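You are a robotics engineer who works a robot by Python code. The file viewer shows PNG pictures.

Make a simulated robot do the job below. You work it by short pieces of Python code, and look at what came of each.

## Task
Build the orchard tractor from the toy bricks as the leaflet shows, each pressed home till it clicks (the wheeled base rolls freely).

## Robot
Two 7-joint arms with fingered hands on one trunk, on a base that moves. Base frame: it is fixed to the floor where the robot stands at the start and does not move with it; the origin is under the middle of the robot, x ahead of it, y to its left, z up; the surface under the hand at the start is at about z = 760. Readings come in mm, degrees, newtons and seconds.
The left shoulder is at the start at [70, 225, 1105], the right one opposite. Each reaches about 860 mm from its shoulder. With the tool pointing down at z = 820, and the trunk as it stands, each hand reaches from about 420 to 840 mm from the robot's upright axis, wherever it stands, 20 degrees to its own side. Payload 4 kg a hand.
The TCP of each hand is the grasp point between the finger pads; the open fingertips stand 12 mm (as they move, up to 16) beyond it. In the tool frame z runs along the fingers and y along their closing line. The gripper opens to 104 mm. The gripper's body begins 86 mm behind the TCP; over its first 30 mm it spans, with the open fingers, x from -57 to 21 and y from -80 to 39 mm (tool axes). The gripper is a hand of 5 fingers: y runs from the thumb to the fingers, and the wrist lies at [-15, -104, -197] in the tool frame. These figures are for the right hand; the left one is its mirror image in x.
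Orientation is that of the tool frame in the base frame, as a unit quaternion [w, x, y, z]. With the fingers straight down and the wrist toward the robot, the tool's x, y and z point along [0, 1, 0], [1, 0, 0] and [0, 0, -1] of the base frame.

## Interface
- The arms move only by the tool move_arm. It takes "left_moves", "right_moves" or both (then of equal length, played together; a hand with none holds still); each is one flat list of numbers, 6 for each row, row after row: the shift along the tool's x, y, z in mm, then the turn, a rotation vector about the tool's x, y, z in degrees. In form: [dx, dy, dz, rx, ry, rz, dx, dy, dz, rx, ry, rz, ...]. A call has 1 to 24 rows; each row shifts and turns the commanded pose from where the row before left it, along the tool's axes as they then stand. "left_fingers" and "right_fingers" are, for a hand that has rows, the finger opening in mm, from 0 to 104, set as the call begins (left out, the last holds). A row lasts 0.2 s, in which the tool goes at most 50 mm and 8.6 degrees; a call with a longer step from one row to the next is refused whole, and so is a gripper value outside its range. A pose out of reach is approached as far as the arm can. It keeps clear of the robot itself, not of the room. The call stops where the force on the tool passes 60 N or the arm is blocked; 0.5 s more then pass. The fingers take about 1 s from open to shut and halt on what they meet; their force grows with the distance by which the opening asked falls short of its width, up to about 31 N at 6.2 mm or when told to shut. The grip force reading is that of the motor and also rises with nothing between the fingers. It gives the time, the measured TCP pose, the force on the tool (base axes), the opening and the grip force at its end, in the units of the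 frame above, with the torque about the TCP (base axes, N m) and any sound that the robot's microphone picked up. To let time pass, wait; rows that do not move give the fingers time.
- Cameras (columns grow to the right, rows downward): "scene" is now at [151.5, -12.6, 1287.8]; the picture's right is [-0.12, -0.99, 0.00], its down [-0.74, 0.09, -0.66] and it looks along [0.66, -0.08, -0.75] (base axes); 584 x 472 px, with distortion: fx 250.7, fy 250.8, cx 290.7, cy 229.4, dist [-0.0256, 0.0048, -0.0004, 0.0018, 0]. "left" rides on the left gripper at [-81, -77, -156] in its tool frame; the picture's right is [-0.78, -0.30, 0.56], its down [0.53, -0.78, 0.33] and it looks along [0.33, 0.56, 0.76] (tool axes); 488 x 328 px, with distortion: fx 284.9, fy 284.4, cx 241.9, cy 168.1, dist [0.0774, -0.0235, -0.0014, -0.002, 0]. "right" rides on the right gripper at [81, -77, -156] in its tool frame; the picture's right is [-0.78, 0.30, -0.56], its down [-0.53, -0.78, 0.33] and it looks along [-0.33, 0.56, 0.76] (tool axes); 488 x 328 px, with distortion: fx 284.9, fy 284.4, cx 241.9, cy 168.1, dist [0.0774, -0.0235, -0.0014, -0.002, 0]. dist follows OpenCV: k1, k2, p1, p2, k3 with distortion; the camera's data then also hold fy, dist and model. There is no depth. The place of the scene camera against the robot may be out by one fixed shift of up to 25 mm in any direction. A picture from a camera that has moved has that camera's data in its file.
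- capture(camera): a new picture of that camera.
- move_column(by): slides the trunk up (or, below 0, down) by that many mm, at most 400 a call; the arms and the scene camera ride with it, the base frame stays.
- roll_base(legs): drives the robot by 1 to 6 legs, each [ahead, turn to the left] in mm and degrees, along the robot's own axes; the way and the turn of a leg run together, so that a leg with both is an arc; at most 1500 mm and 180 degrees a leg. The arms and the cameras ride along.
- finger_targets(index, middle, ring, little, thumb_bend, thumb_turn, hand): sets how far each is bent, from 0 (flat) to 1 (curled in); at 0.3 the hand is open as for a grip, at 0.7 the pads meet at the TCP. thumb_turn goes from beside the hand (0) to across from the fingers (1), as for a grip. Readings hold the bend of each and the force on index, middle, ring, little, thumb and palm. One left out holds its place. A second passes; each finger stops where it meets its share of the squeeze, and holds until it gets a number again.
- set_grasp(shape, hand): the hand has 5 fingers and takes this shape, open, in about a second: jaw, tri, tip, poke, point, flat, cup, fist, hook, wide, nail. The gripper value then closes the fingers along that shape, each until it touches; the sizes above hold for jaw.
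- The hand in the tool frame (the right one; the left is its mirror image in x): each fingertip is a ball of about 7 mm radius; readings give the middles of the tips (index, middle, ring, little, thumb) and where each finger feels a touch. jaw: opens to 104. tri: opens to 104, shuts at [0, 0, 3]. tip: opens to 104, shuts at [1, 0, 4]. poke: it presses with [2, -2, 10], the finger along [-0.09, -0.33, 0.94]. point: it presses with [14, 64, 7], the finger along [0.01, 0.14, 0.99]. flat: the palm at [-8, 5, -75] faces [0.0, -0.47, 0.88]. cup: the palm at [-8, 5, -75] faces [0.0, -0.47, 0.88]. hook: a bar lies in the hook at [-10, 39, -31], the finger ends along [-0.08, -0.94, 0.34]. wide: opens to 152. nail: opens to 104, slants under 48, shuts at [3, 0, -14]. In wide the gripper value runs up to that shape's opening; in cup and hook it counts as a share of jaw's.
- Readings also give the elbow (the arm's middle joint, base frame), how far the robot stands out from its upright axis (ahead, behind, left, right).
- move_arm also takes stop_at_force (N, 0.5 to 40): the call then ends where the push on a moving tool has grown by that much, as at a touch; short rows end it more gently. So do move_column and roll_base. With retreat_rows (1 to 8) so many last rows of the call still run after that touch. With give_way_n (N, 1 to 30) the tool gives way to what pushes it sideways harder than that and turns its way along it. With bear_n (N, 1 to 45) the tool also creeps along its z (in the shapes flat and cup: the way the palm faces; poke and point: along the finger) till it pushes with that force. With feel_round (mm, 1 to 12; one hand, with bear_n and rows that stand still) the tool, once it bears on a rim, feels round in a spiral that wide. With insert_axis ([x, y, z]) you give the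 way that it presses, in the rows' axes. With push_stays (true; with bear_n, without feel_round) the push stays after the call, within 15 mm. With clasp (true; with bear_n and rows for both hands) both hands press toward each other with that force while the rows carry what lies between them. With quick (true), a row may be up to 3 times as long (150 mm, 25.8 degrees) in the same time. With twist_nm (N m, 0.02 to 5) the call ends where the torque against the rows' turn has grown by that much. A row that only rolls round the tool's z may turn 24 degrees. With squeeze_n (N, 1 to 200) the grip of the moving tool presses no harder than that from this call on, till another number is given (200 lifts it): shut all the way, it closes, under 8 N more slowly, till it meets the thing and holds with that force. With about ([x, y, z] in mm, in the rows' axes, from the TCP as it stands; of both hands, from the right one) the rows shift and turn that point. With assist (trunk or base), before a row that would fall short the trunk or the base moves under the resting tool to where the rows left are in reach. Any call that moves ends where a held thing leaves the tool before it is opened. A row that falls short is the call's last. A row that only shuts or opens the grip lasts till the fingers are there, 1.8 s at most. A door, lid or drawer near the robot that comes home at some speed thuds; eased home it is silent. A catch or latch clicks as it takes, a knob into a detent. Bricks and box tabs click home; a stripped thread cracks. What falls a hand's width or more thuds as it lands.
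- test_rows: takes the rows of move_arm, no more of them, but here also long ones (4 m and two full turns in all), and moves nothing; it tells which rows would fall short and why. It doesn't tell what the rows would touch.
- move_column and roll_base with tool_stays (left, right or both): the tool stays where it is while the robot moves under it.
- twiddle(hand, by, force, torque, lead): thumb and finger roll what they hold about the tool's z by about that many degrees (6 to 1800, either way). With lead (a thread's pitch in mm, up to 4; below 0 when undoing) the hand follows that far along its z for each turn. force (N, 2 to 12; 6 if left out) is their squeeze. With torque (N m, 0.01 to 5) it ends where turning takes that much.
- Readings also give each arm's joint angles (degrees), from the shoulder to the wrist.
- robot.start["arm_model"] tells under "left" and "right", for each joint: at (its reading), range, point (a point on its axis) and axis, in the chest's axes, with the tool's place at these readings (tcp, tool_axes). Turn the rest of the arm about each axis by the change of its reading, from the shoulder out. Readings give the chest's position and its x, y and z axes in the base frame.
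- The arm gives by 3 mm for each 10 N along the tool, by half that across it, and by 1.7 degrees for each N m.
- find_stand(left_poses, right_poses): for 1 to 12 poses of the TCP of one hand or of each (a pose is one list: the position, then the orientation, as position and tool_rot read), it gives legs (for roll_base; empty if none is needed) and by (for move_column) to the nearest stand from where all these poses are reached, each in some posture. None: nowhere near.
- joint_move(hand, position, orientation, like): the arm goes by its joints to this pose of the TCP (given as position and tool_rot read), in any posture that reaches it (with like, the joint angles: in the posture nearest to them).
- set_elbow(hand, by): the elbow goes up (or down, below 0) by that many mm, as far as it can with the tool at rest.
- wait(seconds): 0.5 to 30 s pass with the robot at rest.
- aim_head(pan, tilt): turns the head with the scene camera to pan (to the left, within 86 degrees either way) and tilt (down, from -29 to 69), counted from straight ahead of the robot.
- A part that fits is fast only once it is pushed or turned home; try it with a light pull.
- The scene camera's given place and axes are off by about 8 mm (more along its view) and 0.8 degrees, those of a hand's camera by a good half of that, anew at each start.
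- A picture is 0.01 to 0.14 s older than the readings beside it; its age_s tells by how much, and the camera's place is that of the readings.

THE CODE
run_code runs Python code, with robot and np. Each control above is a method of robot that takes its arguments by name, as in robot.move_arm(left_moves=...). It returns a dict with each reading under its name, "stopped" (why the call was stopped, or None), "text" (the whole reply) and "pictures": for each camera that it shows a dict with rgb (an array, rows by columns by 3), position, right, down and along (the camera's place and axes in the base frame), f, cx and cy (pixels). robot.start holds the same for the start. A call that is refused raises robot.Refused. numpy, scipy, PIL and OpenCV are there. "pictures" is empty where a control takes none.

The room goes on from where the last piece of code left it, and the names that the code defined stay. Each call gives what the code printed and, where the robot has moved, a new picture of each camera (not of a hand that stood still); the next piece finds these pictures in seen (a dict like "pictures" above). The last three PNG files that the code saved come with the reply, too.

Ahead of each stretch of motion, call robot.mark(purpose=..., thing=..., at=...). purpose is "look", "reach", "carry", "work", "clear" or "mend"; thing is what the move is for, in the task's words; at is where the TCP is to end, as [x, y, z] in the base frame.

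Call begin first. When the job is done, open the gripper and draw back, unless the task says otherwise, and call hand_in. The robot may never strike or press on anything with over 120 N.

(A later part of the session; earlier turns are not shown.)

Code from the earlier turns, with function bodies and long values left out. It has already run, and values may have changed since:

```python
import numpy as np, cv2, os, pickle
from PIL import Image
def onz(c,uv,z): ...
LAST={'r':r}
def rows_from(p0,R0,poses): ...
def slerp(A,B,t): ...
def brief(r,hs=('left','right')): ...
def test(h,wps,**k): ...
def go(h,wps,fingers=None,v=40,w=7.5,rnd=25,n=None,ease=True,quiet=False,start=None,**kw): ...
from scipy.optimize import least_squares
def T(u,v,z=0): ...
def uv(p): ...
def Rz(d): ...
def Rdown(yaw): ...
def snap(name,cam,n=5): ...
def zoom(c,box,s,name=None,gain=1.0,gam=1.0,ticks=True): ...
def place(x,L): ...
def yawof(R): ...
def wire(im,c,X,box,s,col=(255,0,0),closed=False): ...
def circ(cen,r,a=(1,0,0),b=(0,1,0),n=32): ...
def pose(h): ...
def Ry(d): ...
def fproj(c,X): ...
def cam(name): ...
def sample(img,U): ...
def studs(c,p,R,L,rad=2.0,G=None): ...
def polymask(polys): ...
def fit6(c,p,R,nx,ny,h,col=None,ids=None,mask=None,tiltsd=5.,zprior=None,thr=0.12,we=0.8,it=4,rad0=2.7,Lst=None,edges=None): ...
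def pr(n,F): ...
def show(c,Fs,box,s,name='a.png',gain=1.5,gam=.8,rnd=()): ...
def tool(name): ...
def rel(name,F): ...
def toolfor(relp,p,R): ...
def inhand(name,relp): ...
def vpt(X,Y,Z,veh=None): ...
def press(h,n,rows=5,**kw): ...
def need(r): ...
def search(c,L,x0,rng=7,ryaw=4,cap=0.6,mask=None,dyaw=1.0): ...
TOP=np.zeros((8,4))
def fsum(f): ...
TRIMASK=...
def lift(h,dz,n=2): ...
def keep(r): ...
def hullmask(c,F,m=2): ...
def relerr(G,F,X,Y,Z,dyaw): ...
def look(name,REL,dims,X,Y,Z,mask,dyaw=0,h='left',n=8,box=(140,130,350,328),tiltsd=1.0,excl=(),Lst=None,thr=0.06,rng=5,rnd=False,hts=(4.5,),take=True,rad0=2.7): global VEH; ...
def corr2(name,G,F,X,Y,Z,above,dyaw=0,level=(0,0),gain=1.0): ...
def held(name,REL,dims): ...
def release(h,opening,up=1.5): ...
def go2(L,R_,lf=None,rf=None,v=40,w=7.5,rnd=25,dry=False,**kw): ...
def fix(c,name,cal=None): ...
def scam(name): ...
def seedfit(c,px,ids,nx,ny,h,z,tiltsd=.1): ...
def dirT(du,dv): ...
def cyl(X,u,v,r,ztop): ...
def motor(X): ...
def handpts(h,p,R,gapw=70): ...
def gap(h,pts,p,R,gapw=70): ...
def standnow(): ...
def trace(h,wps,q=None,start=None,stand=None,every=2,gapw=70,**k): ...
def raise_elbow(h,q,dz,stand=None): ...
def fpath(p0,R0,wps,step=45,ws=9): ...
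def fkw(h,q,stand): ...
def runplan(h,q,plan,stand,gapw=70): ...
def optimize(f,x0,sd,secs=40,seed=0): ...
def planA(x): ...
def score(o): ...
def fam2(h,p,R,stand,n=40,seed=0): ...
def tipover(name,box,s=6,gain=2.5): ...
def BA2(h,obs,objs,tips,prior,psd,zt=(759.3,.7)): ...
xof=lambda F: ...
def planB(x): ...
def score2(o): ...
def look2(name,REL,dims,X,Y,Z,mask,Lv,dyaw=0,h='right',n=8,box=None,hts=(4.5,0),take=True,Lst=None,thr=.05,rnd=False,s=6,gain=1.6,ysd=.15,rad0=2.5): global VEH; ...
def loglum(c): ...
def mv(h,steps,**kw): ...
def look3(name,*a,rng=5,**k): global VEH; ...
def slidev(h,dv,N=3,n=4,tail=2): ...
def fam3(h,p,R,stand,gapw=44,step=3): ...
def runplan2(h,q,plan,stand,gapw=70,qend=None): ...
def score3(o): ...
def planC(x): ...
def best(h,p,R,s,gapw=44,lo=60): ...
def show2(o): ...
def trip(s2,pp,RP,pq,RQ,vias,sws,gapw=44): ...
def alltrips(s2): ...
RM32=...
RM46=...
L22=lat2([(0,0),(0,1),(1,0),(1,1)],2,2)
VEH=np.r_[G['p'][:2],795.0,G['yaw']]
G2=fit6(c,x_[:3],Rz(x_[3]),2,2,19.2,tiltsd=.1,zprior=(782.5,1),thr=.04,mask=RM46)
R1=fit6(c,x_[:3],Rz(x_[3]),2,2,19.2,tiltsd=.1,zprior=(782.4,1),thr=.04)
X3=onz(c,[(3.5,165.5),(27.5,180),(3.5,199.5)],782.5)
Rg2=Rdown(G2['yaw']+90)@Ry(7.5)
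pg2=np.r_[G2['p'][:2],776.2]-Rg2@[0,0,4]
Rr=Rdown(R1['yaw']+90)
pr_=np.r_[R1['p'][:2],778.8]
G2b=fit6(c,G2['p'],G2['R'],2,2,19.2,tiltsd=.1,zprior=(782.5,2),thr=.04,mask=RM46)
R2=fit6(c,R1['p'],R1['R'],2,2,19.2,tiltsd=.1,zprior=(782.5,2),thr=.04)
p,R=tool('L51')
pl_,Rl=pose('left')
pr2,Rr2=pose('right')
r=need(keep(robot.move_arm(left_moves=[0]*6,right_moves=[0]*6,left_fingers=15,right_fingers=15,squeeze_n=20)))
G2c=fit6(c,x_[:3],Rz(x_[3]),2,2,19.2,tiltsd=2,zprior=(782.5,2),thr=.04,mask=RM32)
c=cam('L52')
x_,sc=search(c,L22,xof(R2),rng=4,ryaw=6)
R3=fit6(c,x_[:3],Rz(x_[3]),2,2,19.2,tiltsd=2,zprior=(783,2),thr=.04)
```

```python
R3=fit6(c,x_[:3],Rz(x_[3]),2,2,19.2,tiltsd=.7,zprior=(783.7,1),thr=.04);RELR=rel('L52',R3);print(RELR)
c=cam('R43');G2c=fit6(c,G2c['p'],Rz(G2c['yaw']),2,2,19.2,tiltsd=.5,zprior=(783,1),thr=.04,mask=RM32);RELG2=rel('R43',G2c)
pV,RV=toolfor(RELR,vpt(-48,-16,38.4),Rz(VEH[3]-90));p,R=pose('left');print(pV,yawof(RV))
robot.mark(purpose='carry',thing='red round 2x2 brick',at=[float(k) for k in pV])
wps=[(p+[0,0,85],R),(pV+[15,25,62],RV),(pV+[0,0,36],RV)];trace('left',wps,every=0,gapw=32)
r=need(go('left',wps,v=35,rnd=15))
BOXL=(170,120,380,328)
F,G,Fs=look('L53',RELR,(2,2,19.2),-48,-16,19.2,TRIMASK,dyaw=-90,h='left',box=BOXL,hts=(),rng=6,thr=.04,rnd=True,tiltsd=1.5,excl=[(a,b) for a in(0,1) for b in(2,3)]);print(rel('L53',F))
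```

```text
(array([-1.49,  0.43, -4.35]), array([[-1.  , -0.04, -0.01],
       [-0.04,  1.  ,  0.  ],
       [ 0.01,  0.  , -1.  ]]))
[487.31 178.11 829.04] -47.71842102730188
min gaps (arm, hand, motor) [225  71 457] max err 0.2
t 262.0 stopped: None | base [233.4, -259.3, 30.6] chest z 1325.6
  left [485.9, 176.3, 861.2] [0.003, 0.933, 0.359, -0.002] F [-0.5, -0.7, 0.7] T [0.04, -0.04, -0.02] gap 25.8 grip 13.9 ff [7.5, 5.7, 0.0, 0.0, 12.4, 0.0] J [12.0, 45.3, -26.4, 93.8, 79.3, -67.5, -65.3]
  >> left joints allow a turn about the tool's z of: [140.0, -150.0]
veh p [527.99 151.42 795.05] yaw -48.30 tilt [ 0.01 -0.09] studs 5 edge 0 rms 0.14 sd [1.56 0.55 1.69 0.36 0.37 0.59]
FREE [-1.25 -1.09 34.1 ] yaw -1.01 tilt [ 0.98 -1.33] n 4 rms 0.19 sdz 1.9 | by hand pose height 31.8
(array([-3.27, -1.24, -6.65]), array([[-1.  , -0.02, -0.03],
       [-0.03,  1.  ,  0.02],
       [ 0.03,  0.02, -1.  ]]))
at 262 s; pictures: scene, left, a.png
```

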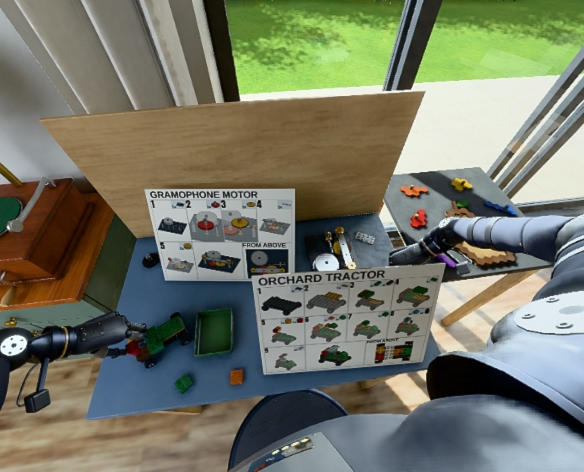

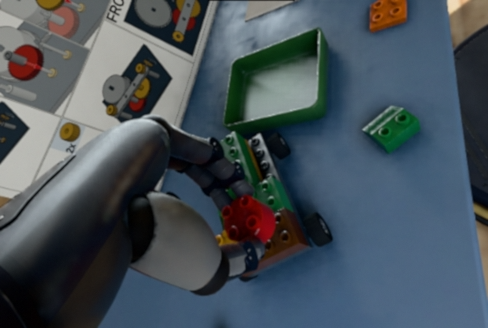

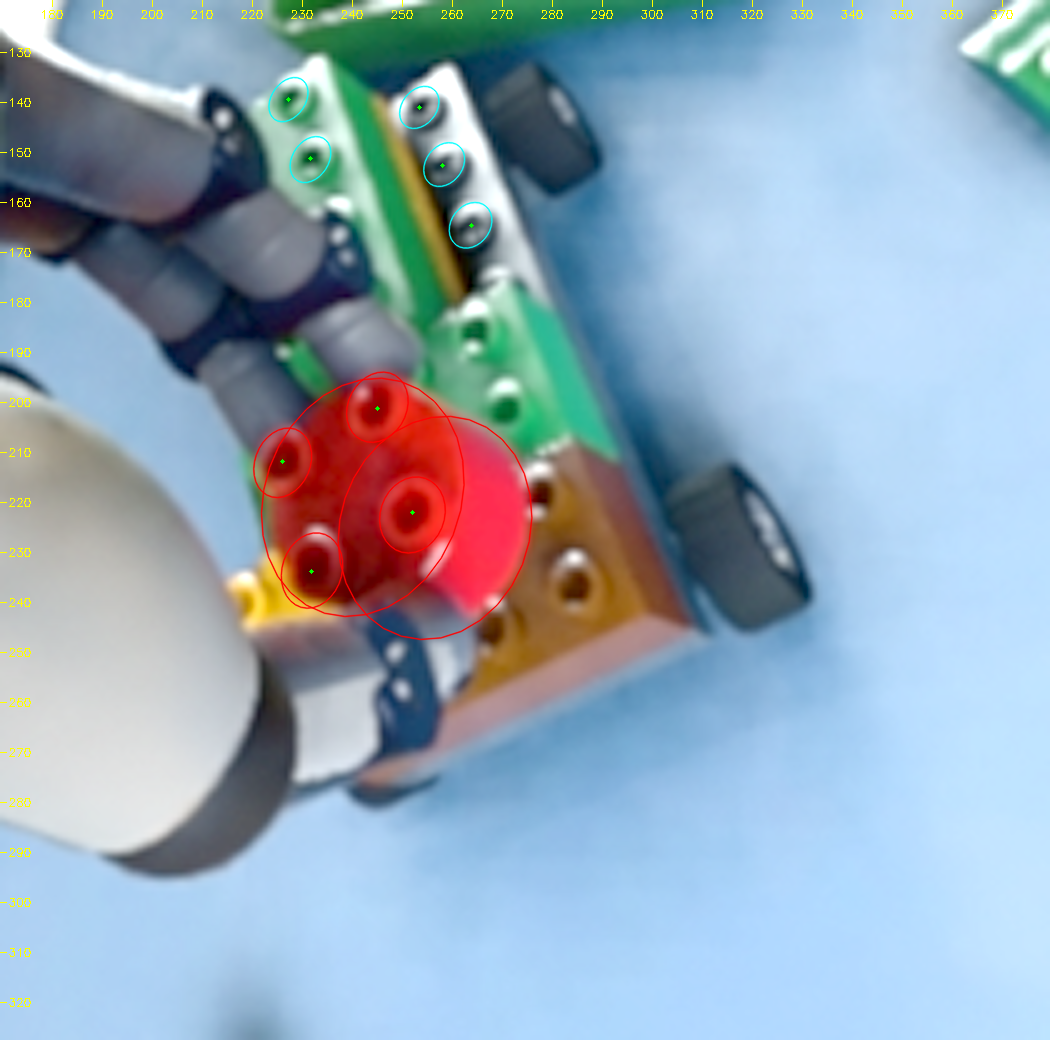

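```python
def edgepts(c,P,D,rng=2.5,mask=None,thr=6):
    im=np.sqrt(np.asarray(c['rgb']).astype(np.float32))*16;U=fproj(c,P);Tn=fproj(c,P+D*.5)-U;Tn/=np.linalg.norm(Tn,axis=1,keepdims=True);N=np.c_[-Tn[:,1],Tn[:,0]]
    s=np.arange(-rng-1,rng+1.01,.25);out=[]
    for i in range(len(P)):
        if mask is not None and mask(U[i]+N[i]*np.array([[-2],[0],[2]])).any():continue
        Q=U[i]+s[:,None,None]*N[i]+np.array([-1,0,1.])[None,:,None]*Tn[i]
        pf=np.stack([sample(im[...,k],Q).mean(1) for k in range(3)],1);g=np.linalg.norm(pf[6:]-pf[:-6],axis=1);sm=s[3:-3];j=g.argmax()
        if j==0 or j==len(g)-1 or g[j]<thr:continue
        w=np.clip(g-.7*g[j],0,None)*(np.abs(sm-sm[j])<1.6);out.append((i,U[i]+N[i]*(w@sm/w.sum()),N[i]))
    return [o[0] for o in out],np.array([o[1] for o in out]).reshape(-1,2),np.array([o[2] for o in out]).reshape(-1,2)
def segpts(segs,step=2.5,m=2):
    P,D=[],[]
    for a,b in segs:
        a,b=np.array(a,float),np.array(b,float);l=np.linalg.norm(b-a);d=(b-a)/l
        for t in np.arange(m,l-m+.01,step):P.append(a+d*t);D.append(d)
    return np.array(P).reshape(-1,3),np.array(D).reshape(-1,3)
def vfit(c,x0,Lv,segs,mask=None,zsd=1.,ysd=1.,thr=.05,rng=3):
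    x=np.array(x0,float);Lv=np.array(Lv,float).reshape(-1,3);P,D=segpts(segs);x00=x.copy()
    for k in range(4):
        so=studs(c,x[:3],Rz(x[3]),Lv,2.7 if k<2 else 1.6);ok=[i for i,(u,s) in enumerate(so) if u is not None and s>thr];Us=np.array([so[i][0] for i in ok]).reshape(-1,2);Ls=Lv[ok]
        ie,Qe,Ne=edgepts(c,place(x,P),D@Rz(x[3]).T,rng if k<2 else 1.5,mask) if len(P) else([],np.zeros((0,2)),np.zeros((0,2)));Pe=P[ie]
        f=lambda y:np.r_[((fproj(c,place(y,Ls))-Us)/.3).ravel(),((fproj(c,place(y,Pe))-Qe)*Ne).sum(1)/.7,(y[2]-x00[2])/zsd,(y[3]-x00[3])/ysd,(y[:2]-x00[:2])/30]
        s=least_squares(f,x,loss='soft_l1');x=s.x
    sd=np.sqrt(np.diag(np.linalg.inv(s.jac.T@s.jac)));n=2*len(Ls)
    print('veh',x,'moved',Rz(-x[3])@(x[:3]-x00[:3]),'studs',len(Ls),'rms %.2f'%(np.sqrt(np.mean(s.fun[:n]**2))*.3 if n else 0),'edge',len(Pe),'rms %.2f'%(np.sqrt(np.mean(s.fun[n:-4]**2))*.7 if len(Pe) else 0),'sd',sd)
    return dict(p=x[:3],R=Rz(x[3]),yaw=x[3],x=x,L=Ls,Us=Us,Qe=Qe,segs=segs)
def look4(name,REL,dims,X,Y,Z,mask,Lv,segs,dyaw=0,h='left',box=None,hts=(4.5,),take=True,Lst=None,thr=.04,rnd=False,s=6,gain=1.4,tiltsd=1,zp=1.,ysd=.5,rng=3,coarse=0,bsegs=()):
    global VEH
    if take:snap(name,h,n=8)
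    c=cam(name);pi,Ri=inhand(name,REL)
    F=fit6(c,pi,Ri,*dims,mask=mask,tiltsd=tiltsd,Lst=Lst,thr=thr,zprior=(pi[2],zp));m2=hullmask(c,F,0) if not rnd else (lambda Q:np.zeros(np.shape(Q)[:-1],bool))
    x0=VEH.copy()
    if coarse:x0,sc=search(c,np.array(Lv,float),VEH,rng=coarse,ryaw=0);print('coarse',Rz(-VEH[3])@(x0[:3]-VEH[:3]))
    G=vfit(c,x0,Lv,segs,lambda Q:mask(Q)|m2(Q),ysd=ysd,rng=rng)
    e=relerr(G,F,X,Y,Z,dyaw);print('FREE',e[0],'yaw %.2f'%e[1],'tilt',e[2],'n',F['ns'],'rms %.2f'%F['rs'],'| by hand pose',relerr(G,dict(F,p=pi,R=Ri),X,Y,Z,dyaw)[0]);Fs={}
    for ht in hts:
        q=G['p']+G['R']@[X,Y,Z+dims[2]+ht];d=F['p']-c['position'];p0=F['p']+d*(q[2]-F['p'][2])/d[2]
        Fh=fit6(c,p0,G['R']@Rz(dyaw+e[1]),*dims,mask=mask,tiltsd=0.5,Lst=Lst,thr=thr,rad0=2.0,zprior=(q[2],0.05),it=2);Fs[ht]=Fh
        eh=relerr(G,Fh,X,Y,Z,dyaw);print('  if at %.1f:'%ht,eh[0],'yaw %.2f'%eh[1],'tilt',eh[2],'rms %.2f'%Fh['rs'])
    im=show(c,[F],box,s,None,gain=gain,gam=.7,rnd=(0,) if rnd else ())
    for l in Lv:wire(im,c,place(G['x'],circ(l,4.8)),box,s,(0,255,255))
    for a,b in segs:wire(im,c,place(G['x'],[a,b]),box,s,(255,255,0))
    for u in list(G['Us'])+list(G['Qe']):cv2.circle(im,tuple(np.round((u-box[:2]+.5)*s).astype(int).tolist()),2,(0,255,0),-1)
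    Image.fromarray(im).save('a.png');VEH=np.r_[G['x'][:2],VEH[2],G['yaw']];return F,G,Fs
LM32=polymask([[(263,238),(240,238),(215,243),(205,215),(180,195),(160,190),(165,118),(120,118),(0,205),(0,328),(200,300),(262,278)],[(254,195),(245,160),(218,135),(160,113),(160,165),(190,170),(222,212),(232,206)]])
zt=19.2-4.5
SEGB=[((-63.9,-31.9,zt),(-63.9,0,zt)),((-63.9,-31.9,zt),(-0.1,-31.9,zt)),((-63.9,-31.9,zt),(-63.9,-31.9,-4.5)),((-63.9,-31.9,-14.1),(-63.9,10,-14.1)),((-32,-31.9,zt),(-32,-31.9,-4.5))]
VEH[3]=-49.8;VEH[:2]=[529.5,150.6]
F,G,Fs=look4('L53',RELR,(2,2,19.2),-48,-16,19.2,LM32,[(-56,-24,19.2),(-24,-24,19.2),(-8,-24,19.2),(56,-24,0),(40,-24,0),(24,-24,0),(56,-8,25.6),(40,-8,25.6)],SEGB,dyaw=-90,box=(190,120,340,290),hts=(),take=False,rnd=True);print(rel('L53',F))
```

```text
veh [529.38 151.39 794.09 -49.33] moved [-0.68  0.42 -0.91] studs 8 rms 0.34 edge 58 rms 0.35 sd [0.26 0.12 0.45 0.13]
FREE [-0.74 -2.26 33.57] yaw -0.23 tilt [ 0.3  -1.22] n 4 rms 0.26 | by hand pose [ 0.31 -1.78 32.8 ]
(array([-2.44, -0.49, -5.11]), array([[-1.  , -0.03, -0.03],
       [-0.03,  1.  ,  0.01],
       [ 0.03,  0.01, -1.  ]]))
at 262 s; pictures: a.png
```

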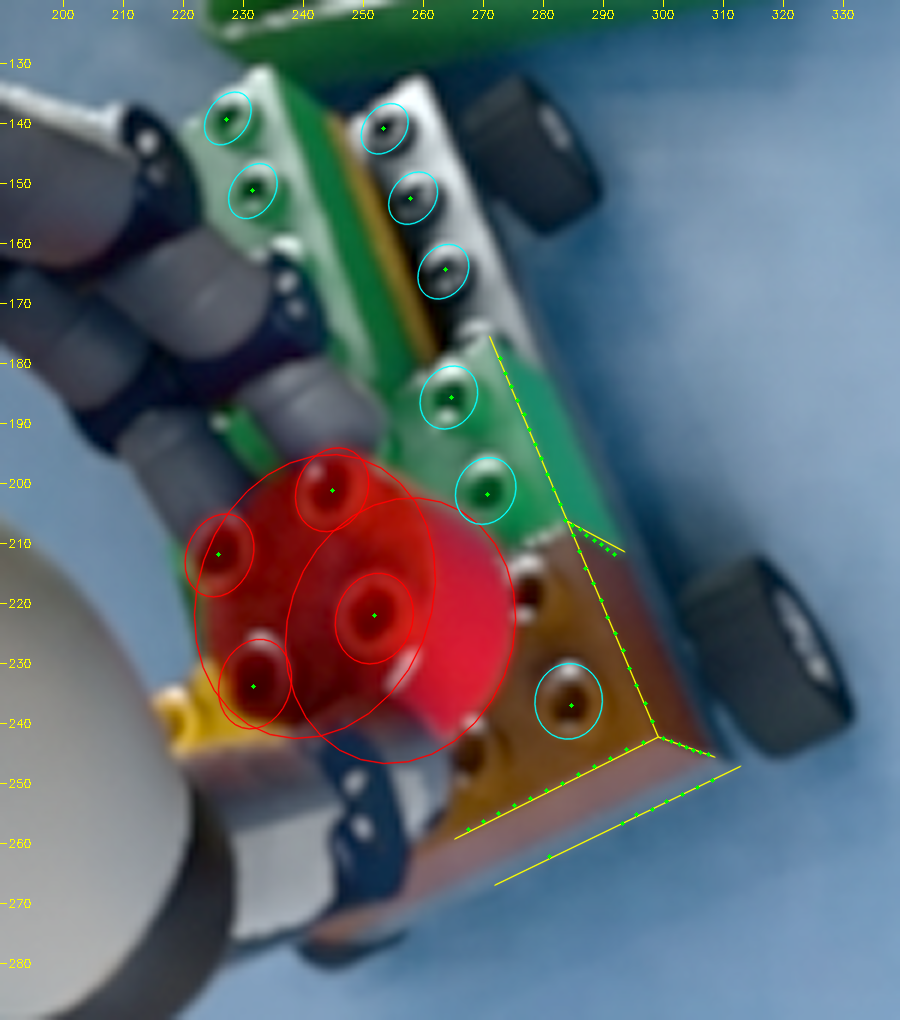

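```python
r53=rel('L53',F);RELR=((RELR[0]+r53[0])/2,slerp(RELR[1],r53[1],.6));Fh=held('L53',RELR,(2,2,19.2))
s,t=corr2('L53',G,Fh,-48,-16.9,19.2,8.5,dyaw=-90,level=(.5,.7))
r=need(go('left',[(t[0]+[0,0,12],t[1]),t],v=12,start=s,rnd=5))
LV=[(-24,-24,19.2),(-8,-24,19.2),(56,-24,0),(40,-24,0),(24,-24,0)]
F,G,Fs=look4('L54',RELR,(2,2,19.2),-48,-16,19.2,LM32,LV,SEGB,dyaw=-90,box=(190,120,340,290),hts=(6,8),rnd=True);print(rel('L54',F))
```

```text
t 263.2 stopped: None | base [233.4, -259.3, 30.6] chest z 1325.6
  left [487.3, 177.9, 838.2] [0.006, 0.932, 0.363, -0.007] F [-0.3, -0.6, 0.0] T [-0.01, 0.01, 0.03] gap 25.9 grip 14.3 ff [7.6, 5.6, 0.1, 0.0, 12.4, 0.0] J [12.4, 43.1, -27.4, 89.4, 79.1, -66.4, -67.9]
  >> left joints allow a turn about the tool's z of: [140.0, -140.0]
veh [532.36 149.88 788.34 -51.39] moved [ 3.04  1.39 -6.66] studs 3 rms 0.60 edge 53 rms 0.59 sd [0.49 0.22 0.9  0.26]
FREE [-2.03 -3.81 16.67] yaw 2.68 tilt [ 0.56 -0.56] n 4 rms 0.12 | by hand pose [-1.81 -3.63 16.94]
  if at 6.0: [3.45 1.86 6.  ] yaw 2.03 tilt [-0.16 -0.38] rms 0.61
  if at 8.0: [2.47 0.76 8.  ] yaw 2.20 tilt [-0.15 -0.37] rms 0.50
(array([-2.35, -0.04, -4.46]), array([[-1.  , -0.02, -0.03],
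       [-0.02,  1.  ,  0.02],
       [ 0.03,  0.02, -1.  ]]))
at 263 s; pictures: scene, left, a.png
```

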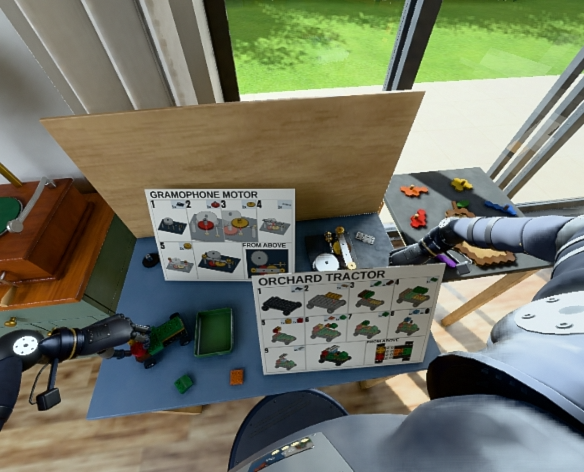

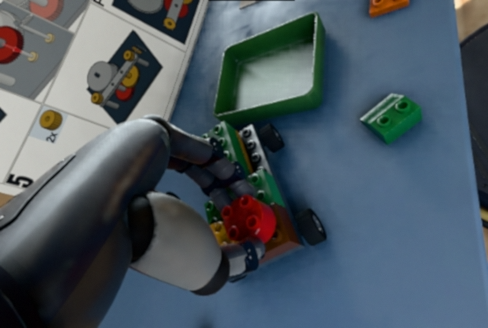

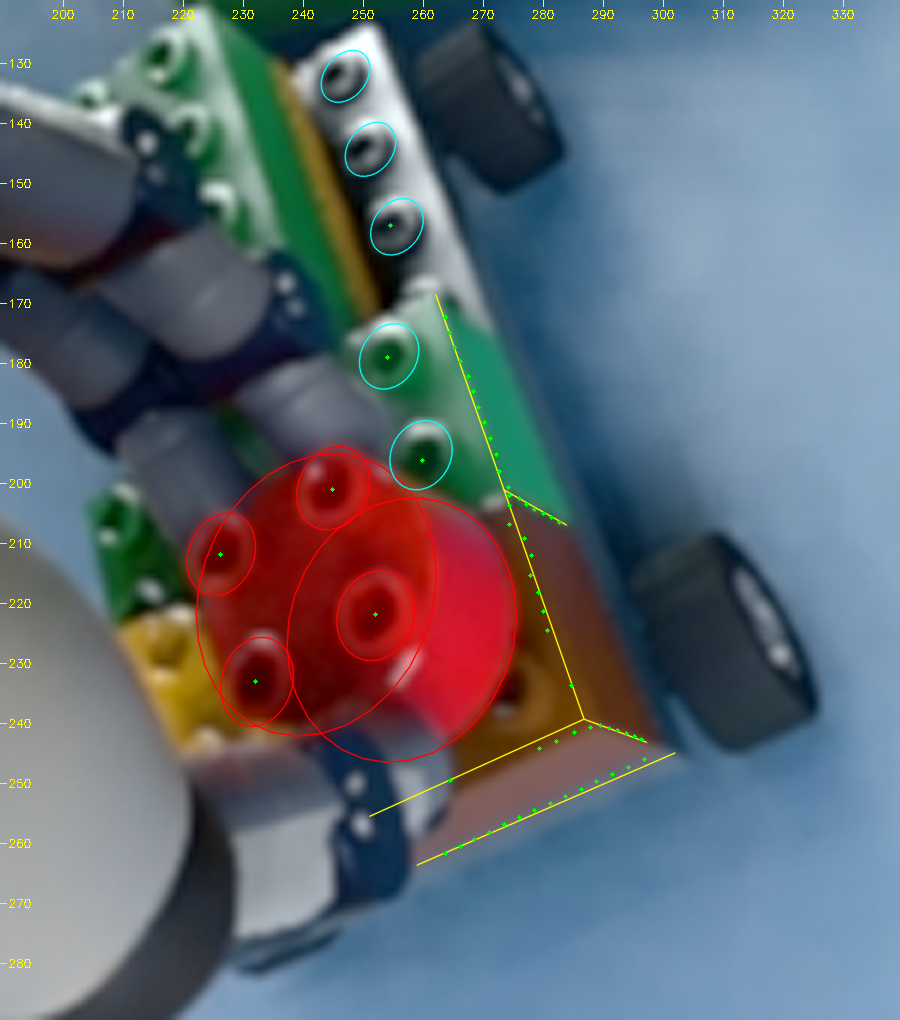

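```python
def vsearch(c,x0,segs,mask,rng=4):
    im=cv2.GaussianBlur(np.sqrt(np.asarray(c['rgb']).astype(np.float32))*16,(0,0),.6);P,D=segpts(segs,1.5);best=[]
    for dx in np.arange(-rng,rng+.1,.5):
        for dy in np.arange(-rng,rng+.1,.5):
            x=np.r_[x0[:3]+Rz(x0[3])@[dx,dy,0],x0[3]];X=place(x,P);U=fproj(c,X);Tn=fproj(c,X+D@Rz(x[3]).T*.5)-U;Tn/=np.linalg.norm(Tn,axis=1,keepdims=True);N=np.c_[-Tn[:,1],Tn[:,0]]
            g=np.linalg.norm(np.stack([sample(im[...,k],U+N*.8)-sample(im[...,k],U-N*.8) for k in range(3)],1),axis=1);g=np.minimum(g,22);g[mask(U)]=6
            best.append((g.mean(),dx,dy,x))
    best.sort(key=lambda k:-k[0]);print('search',[np.round(b[:3],1).tolist() for b in best[:4]]);return best[0][3]
SEGB=[((-63.9,-31.9,zt),(-63.9,-10,zt)),((-63.9,-31.9,zt),(-0.1,-31.9,zt)),((-63.9,-31.9,zt),(-63.9,-31.9,-4.5)),((-32,-31.9,zt),(-32,-31.9,-4.5))]
import functools
vfit0=vfit
def vfit(c,x0,Lv,segs,mask=None,zsd=.3,ysd=.2,thr=.05,rng=1.8):
    if segs: x0=vsearch(c,np.array(x0,float),segs,mask)
    return vfit0(c,x0,Lv,segs,mask,zsd=zsd,ysd=ysd,thr=thr,rng=1.8)
VEH=np.array([529.4,151.2,794.5,-49.5])
F,G,Fs=look4('L54',RELR,(2,2,19.2),-48,-16,19.2,LM32,LV,SEGB,dyaw=-90,box=(190,120,340,290),hts=(6,8,10),rnd=True,take=False,ysd=.2)
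```

```text
search [[19.5, -0.5, 0.0], [19.5, -1.0, 0.0], [19.5, -1.5, 0.0], [19.4, -2.0, 0.0]]
veh [528.23 152.   794.36 -49.68] moved [-0.86 -0.37 -0.14] studs 5 rms 0.29 edge 40 rms 0.48 sd [0.23 0.14 0.3  0.14]
FREE [ 1.69 -0.53 10.65] yaw 0.97 tilt [ 0.54 -0.58] n 4 rms 0.12 | by hand pose [ 1.91 -0.36 10.92]
  if at 6.0: [4.28 1.79 6.  ] yaw 0.81 tilt [-0.1  -0.34] rms 0.27
  if at 8.0: [3.22 0.72 8.  ] yaw 0.86 tilt [-0.   -0.29] rms 0.18
  if at 10.0: [ 2.16 -0.34 10.  ] yaw 0.82 tilt [ 0.11 -0.21] rms 0.14
at 263 s; pictures: a.png
```

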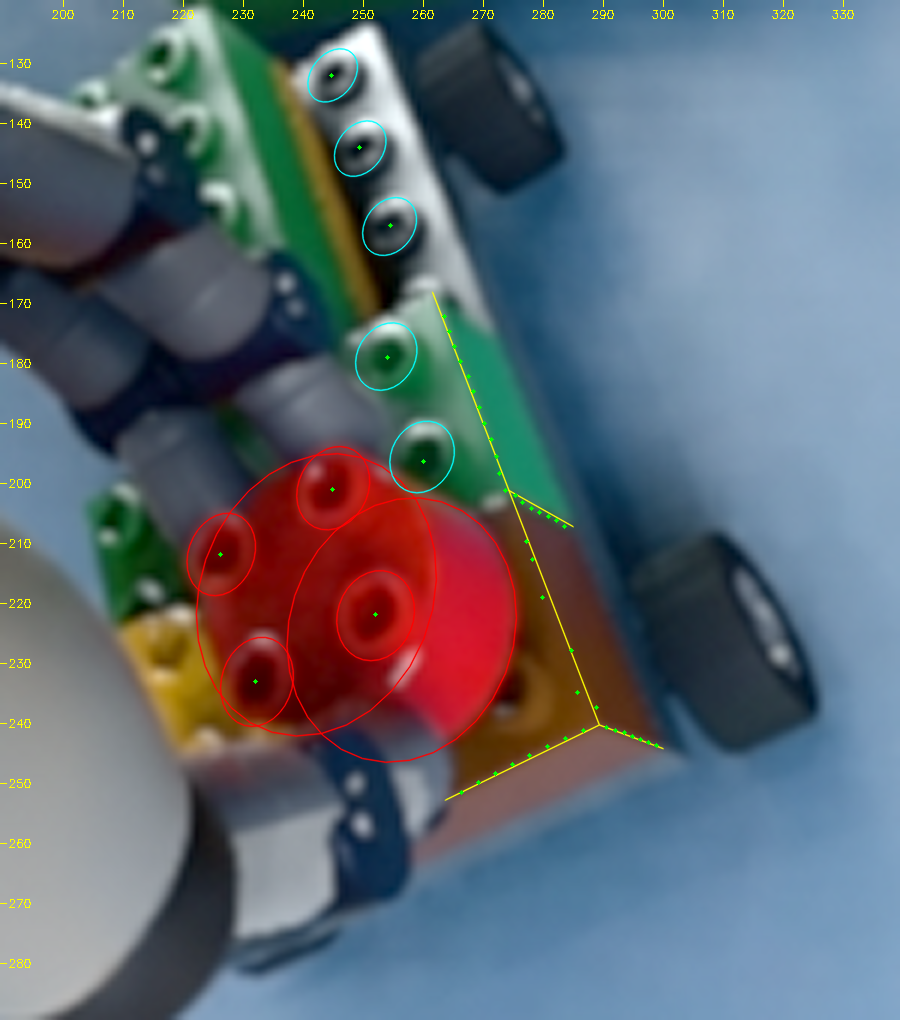

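```python
robot.mark(purpose='work',thing='red round 2x2 brick: seat and press home',at=[float(k) for k in pV])
mv('left',[(-1,.1,-1.5,-.4),(-.8,.1,-1.5,-.4),(0,0,-1.2)])
p=pose('left')[0];r=need(press('left',3,rows=4));print(pose('left')[0]-p)
F,G,Fs=look4('L55',RELR,(2,2,19.2),-48,-16,19.2,LM32,LV[1:],SEGB,dyaw=-90,box=(190,120,340,290),hts=(4.5,3.5),rnd=True,ysd=.2)
```

```text
moved [-1.25  1.31 -3.5 ] F [0.1, 0.6, -0.2] thumb [-0.3, -20.0, 3.4]
t 265.5 stopped: None | base [233.4, -259.3, 30.6] chest z 1325.6
  left [487.7, 179.2, 834.9] [0.006, 0.934, 0.356, -0.005] F [-0.6, -1.0, 4.0] T [0.01, -0.03, 0.0] gap 25.2 grip 19.5 ff [10.6, 6.7, 0.0, 0.0, 17.4, 0.0] J [12.6, 42.7, -27.6, 88.2, 79.5, -66.4, -69.8]
  >> left joints allow a turn about the tool's z of: [140.0, -140.0]
[[-9.1, 19.8, 4.1], [8.6, 18.7, 2.7], [25.2, -4.8, -65.4], [37.3, -6.4, -69.9], [-0.3, -20.0, 3.4]] [[-6.9, 16.3, 4.4], [6.3, 13.8, 2.9], None, None, [-0.9, -15.1, 3.0]]
[ 0.73 -0.6  -0.85]
search [[19.9, -1.0, 1.5], [19.9, 0.0, 2.0], [19.9, 0.5, 2.0], [19.9, -0.5, 1.5]]
veh [528.93 153.32 794.47 -50.05] moved [ 0.45 -0.11 -0.03] studs 4 rms 0.20 edge 42 rms 0.55 sd [0.22 0.14 0.27 0.15]
FREE [ 2.15 -0.68  6.98] yaw 1.20 tilt [ 0.09 -0.54] n 3 rms 0.18 | by hand pose [ 2.26 -0.47  6.46]
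  if at 4.5: [3.52 0.59 4.5 ] yaw 1.16 tilt [-0.07 -0.21] rms 0.27
  if at 3.5: [4.05 1.19 3.5 ] yaw 1.11 tilt [-0.09 -0.22] rms 0.34
at 266 s; pictures: scene, left, a.png
```

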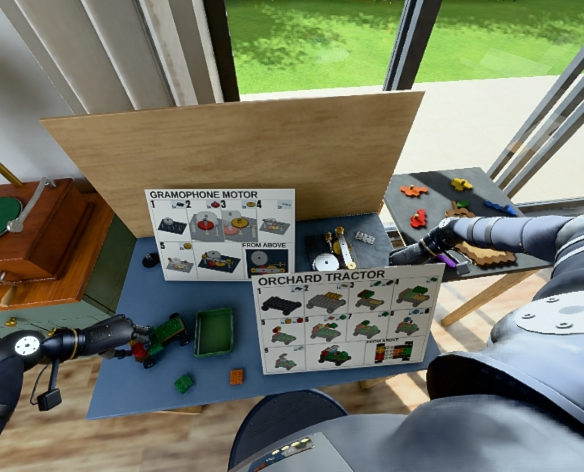

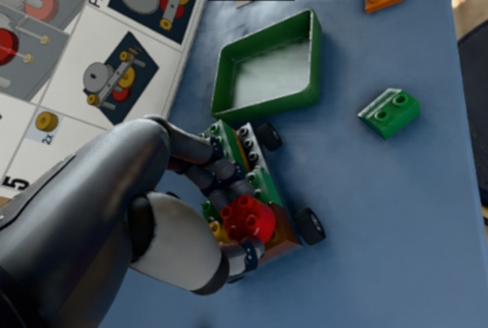

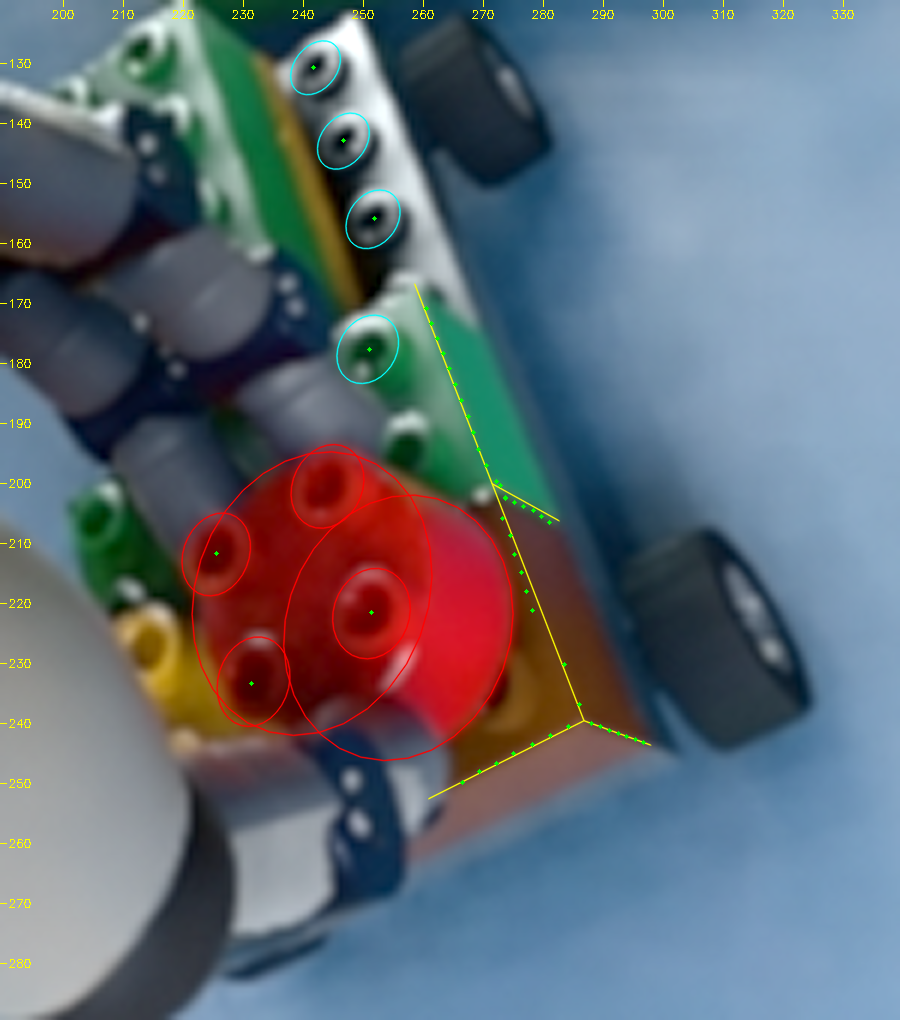

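```python
RELR=rel('L55',Fs[4.5]);print(RELR)
mv('left',[(0,-.2,2.5),(-1.2,-.4,1,-.5),(-1.2,0,0,-.5),(-1.0,0,0),(0,0,-1.2),(0,0,-1.)])
p=pose('left')[0];r=need(press('left',3,rows=3));print(pose('left')[0]-p)
F,G,Fs=look4('L56',RELR,(2,2,19.2),-48,-16,19.2,LM32,LV[1:],SEGB,dyaw=-90,box=(190,120,340,290),hts=(4.5,3.5),rnd=True,ysd=.2)
```

```text
(array([-0.87,  1.27, -2.78]), array([[-1.  , -0.01, -0.02],
       [-0.01,  1.  ,  0.01],
       [ 0.02,  0.01, -1.  ]]))
moved [-3.25 -1.94  0.09] F [0.2, -0.1, 0.9] thumb [-0.3, -20.0, 3.4]
t 268.0 stopped: None | base [233.4, -259.3, 30.6] chest z 1325.5
  left [485.7, 180.8, 833.8] [0.006, 0.937, 0.348, -0.005] F [-0.9, -0.6, 3.6] T [-0.02, -0.02, 0.02] gap 25.2 grip 19.8 ff [10.8, 7.3, 0.0, 0.0, 17.2, 0.0] J [12.6, 43.0, -27.6, 87.8, 80.1, -67.0, -71.2]
  >> left joints allow a turn about the tool's z of: [140.0, -140.0]
[[-9.1, 19.8, 4.1], [8.6, 18.7, 2.7], [25.2, -4.8, -65.4], [37.3, -6.4, -69.9], [-0.3, -20.0, 3.4]] [[-7.2, 16.2, 4.2], [7.3, 14.1, 3.5], None, None, [-0.1, -15.0, 2.9]]
[ 0.65  0.96 -1.35]
search [[19.8, 1.5, 0.0], [19.8, 1.0, 0.0], [19.7, 0.0, -0.5], [19.7, 0.0, 0.0]]
veh [528.9  153.11 794.32 -49.84] moved [-1.36 -0.15 -0.18] studs 4 rms 0.21 edge 37 rms 0.52 sd [0.27 0.16 0.33 0.15]
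FREE [-0.92 -0.24  4.13] yaw -0.46 tilt [-0.05 -0.6 ] n 4 rms 0.17 | by hand pose [-0.28  0.07  3.39]
  if at 4.5: [-1.14 -0.62  4.5 ] yaw -0.53 tilt [ 0.01 -0.15] rms 0.17
  if at 3.5: [-0.59 -0.08  3.5 ] yaw -0.54 tilt [-0.04 -0.19] rms 0.21
at 268 s; pictures: scene, left, a.png
```

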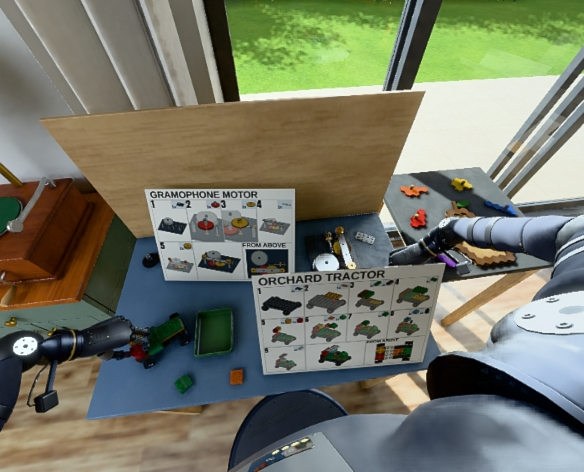

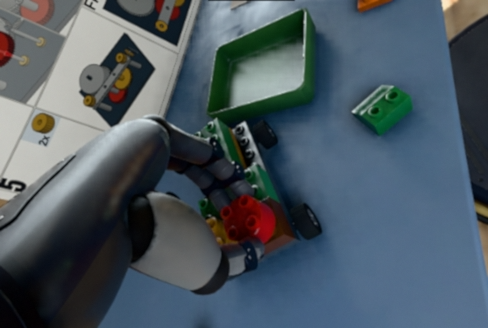

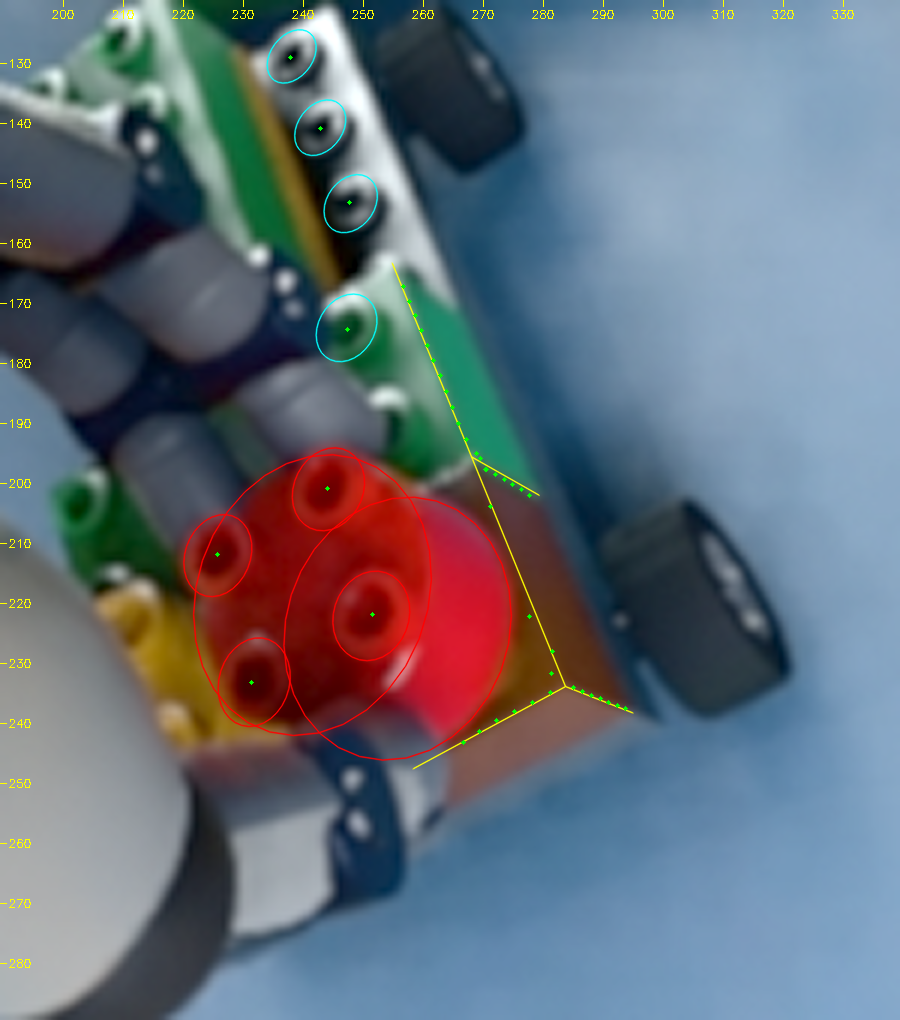

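```python
p=pose('left')[0];r=press('left',17,rows=7);print(pose('left')[0]-p)
F,G,Fs=look4('L57',RELR,(2,2,19.2),-48,-16,19.2,LM32,LV[1:],SEGB,dyaw=-90,box=(190,120,340,290),hts=(3,0),rnd=True,ysd=.2)
```

```text
!!! 269.7 heard: click
t 269.7 stopped: None | base [233.4, -259.3, 30.6] chest z 1326.7
  left [485.6, 180.1, 830.4] [0.007, 0.937, 0.349, -0.002] F [-1.7, -0.7, 16.4] T [-0.02, 0.05, 0.0] gap 25.5 grip 20.0 ff [12.2, 8.9, 0.1, 0.0, 20.1, 0.0] J [12.6, 42.4, -27.7, 86.8, 80.1, -66.4, -72.2]
  >> left joints allow a turn about the tool's z of: [140.0, -130.0]
  >> heard: click
[[-9.2, 19.7, 2.9], [9.0, 17.7, 2.4], [25.2, -4.8, -65.4], [37.3, -6.4, -69.9], [0.0, -19.2, 2.1]] [[-7.3, 16.2, 3.2], [7.4, 14.4, 2.6], None, None, [0.2, -15.1, 3.7]]
[ 0.3  -1.85 -3.36]
search [[20.2, 3.0, -0.5], [20.1, 2.5, -0.5], [20.1, 2.0, -0.5], [20.0, 2.0, -1.0]]
veh [529.99 150.94 794.61 -49.95] moved [-0.64 -0.07  0.11] studs 4 rms 0.15 edge 41 rms 0.57 sd [0.25 0.15 0.29 0.13]
FREE [-0.66  0.3   0.11] yaw 0.40 tilt [-0.13 -1.48] n 3 rms 0.27 | by hand pose [-0.93 -0.29 -0.27]
  if at 3.0: [-2.22 -1.82  3.  ] yaw 0.26 tilt [ 0.07 -0.22] rms 0.27
  if at 0.0: [-0.58 -0.04  0.  ] yaw 0.21 tilt [-0.02 -0.24] rms 0.37
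at 270 s; pictures: scene, left, a.png
```

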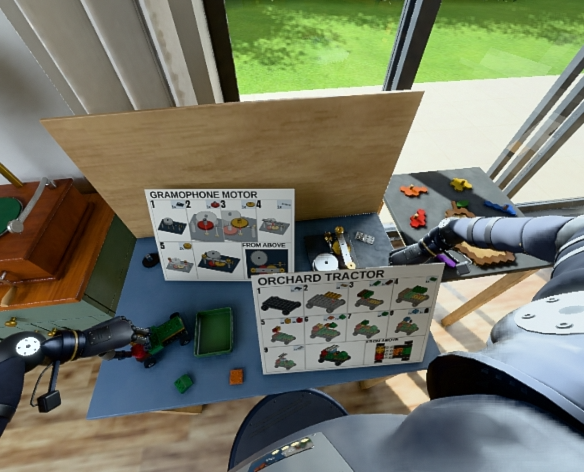

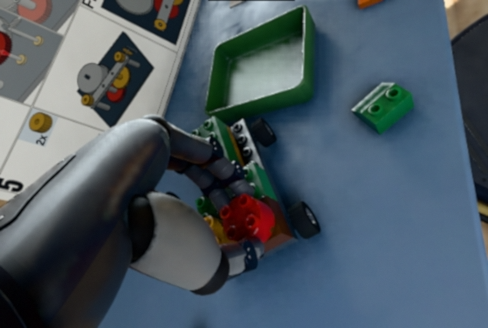

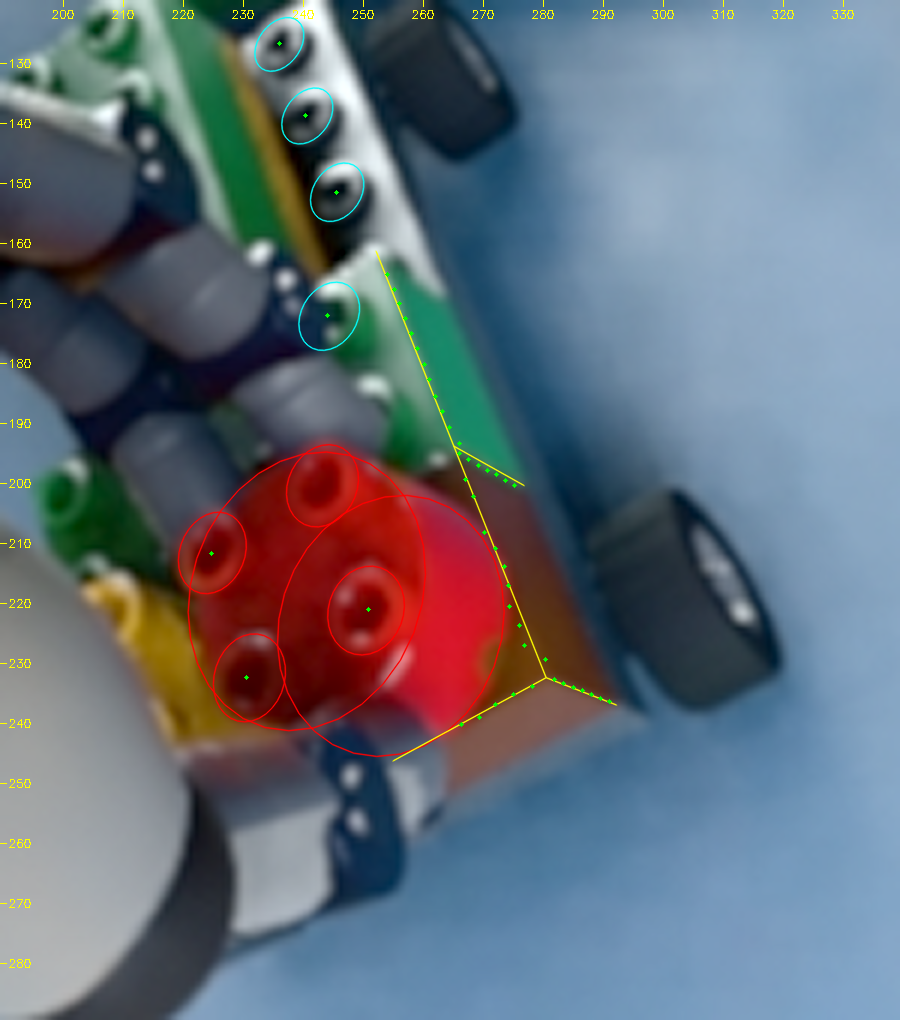

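```python
TOP[0:2,0:2]=38.4
p,R=pose('left')
robot.mark(purpose='clear',thing='red round 2x2 brick',at=[float(k) for k in p+[0,0,35]])
release('left',46)
lift('left',36,n=2)
c=snap('L58','left',8);c=cam('L58');zoom(c,(340,90,440,180),9,'a.png',gain=1.3,gam=.8);zoom(c,(350,0,440,60),9,'b.png',gain=1.3,gam=.8);
```

```text
t 271.0 stopped: None | base [233.4, -259.3, 30.6] chest z 1325.5
  left [484.2, 180.9, 830.7] [0.005, 0.938, 0.347, -0.005] F [0.6, 0.6, 0.0] T [0.0, -0.02, 0.02] gap 25.0 grip 13.7 ff [8.6, 6.3, 0.0, 0.0, 13.8, 0.0] J [12.5, 42.8, -27.7, 87.4, 79.9, -66.7, -71.5]
  >> left joints allow a turn about the tool's z of: [140.0, -140.0]
[[-9.5, 20.4, 3.9], [9.5, 18.9, 3.5], [25.2, -4.8, -65.4], [37.3, -6.4, -69.9], [-0.2, -20.2, 2.9]] [[-6.9, 16.0, 4.5], [7.8, 14.1, 3.7], None, None, [-0.3, -14.9, 2.8]]
t 273.0 stopped: None | base [233.4, -259.3, 30.6] chest z 1325.5
  left [484.8, 182.2, 831.4] [0.005, 0.938, 0.347, -0.005] F [0.3, -0.1, 0.2] T [-0.02, 0.01, 0.01] gap 45.9 grip 0.0 ff [0.0, 0.0, 0.0, 0.0, 0.0, 0.0] J [12.6, 42.8, -27.6, 87.3, 80.1, -66.8, -71.6]
  >> left joints allow a turn about the tool's z of: [140.0, -140.0]
at 274 s; pictures: scene, left, a.png, b.png
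```

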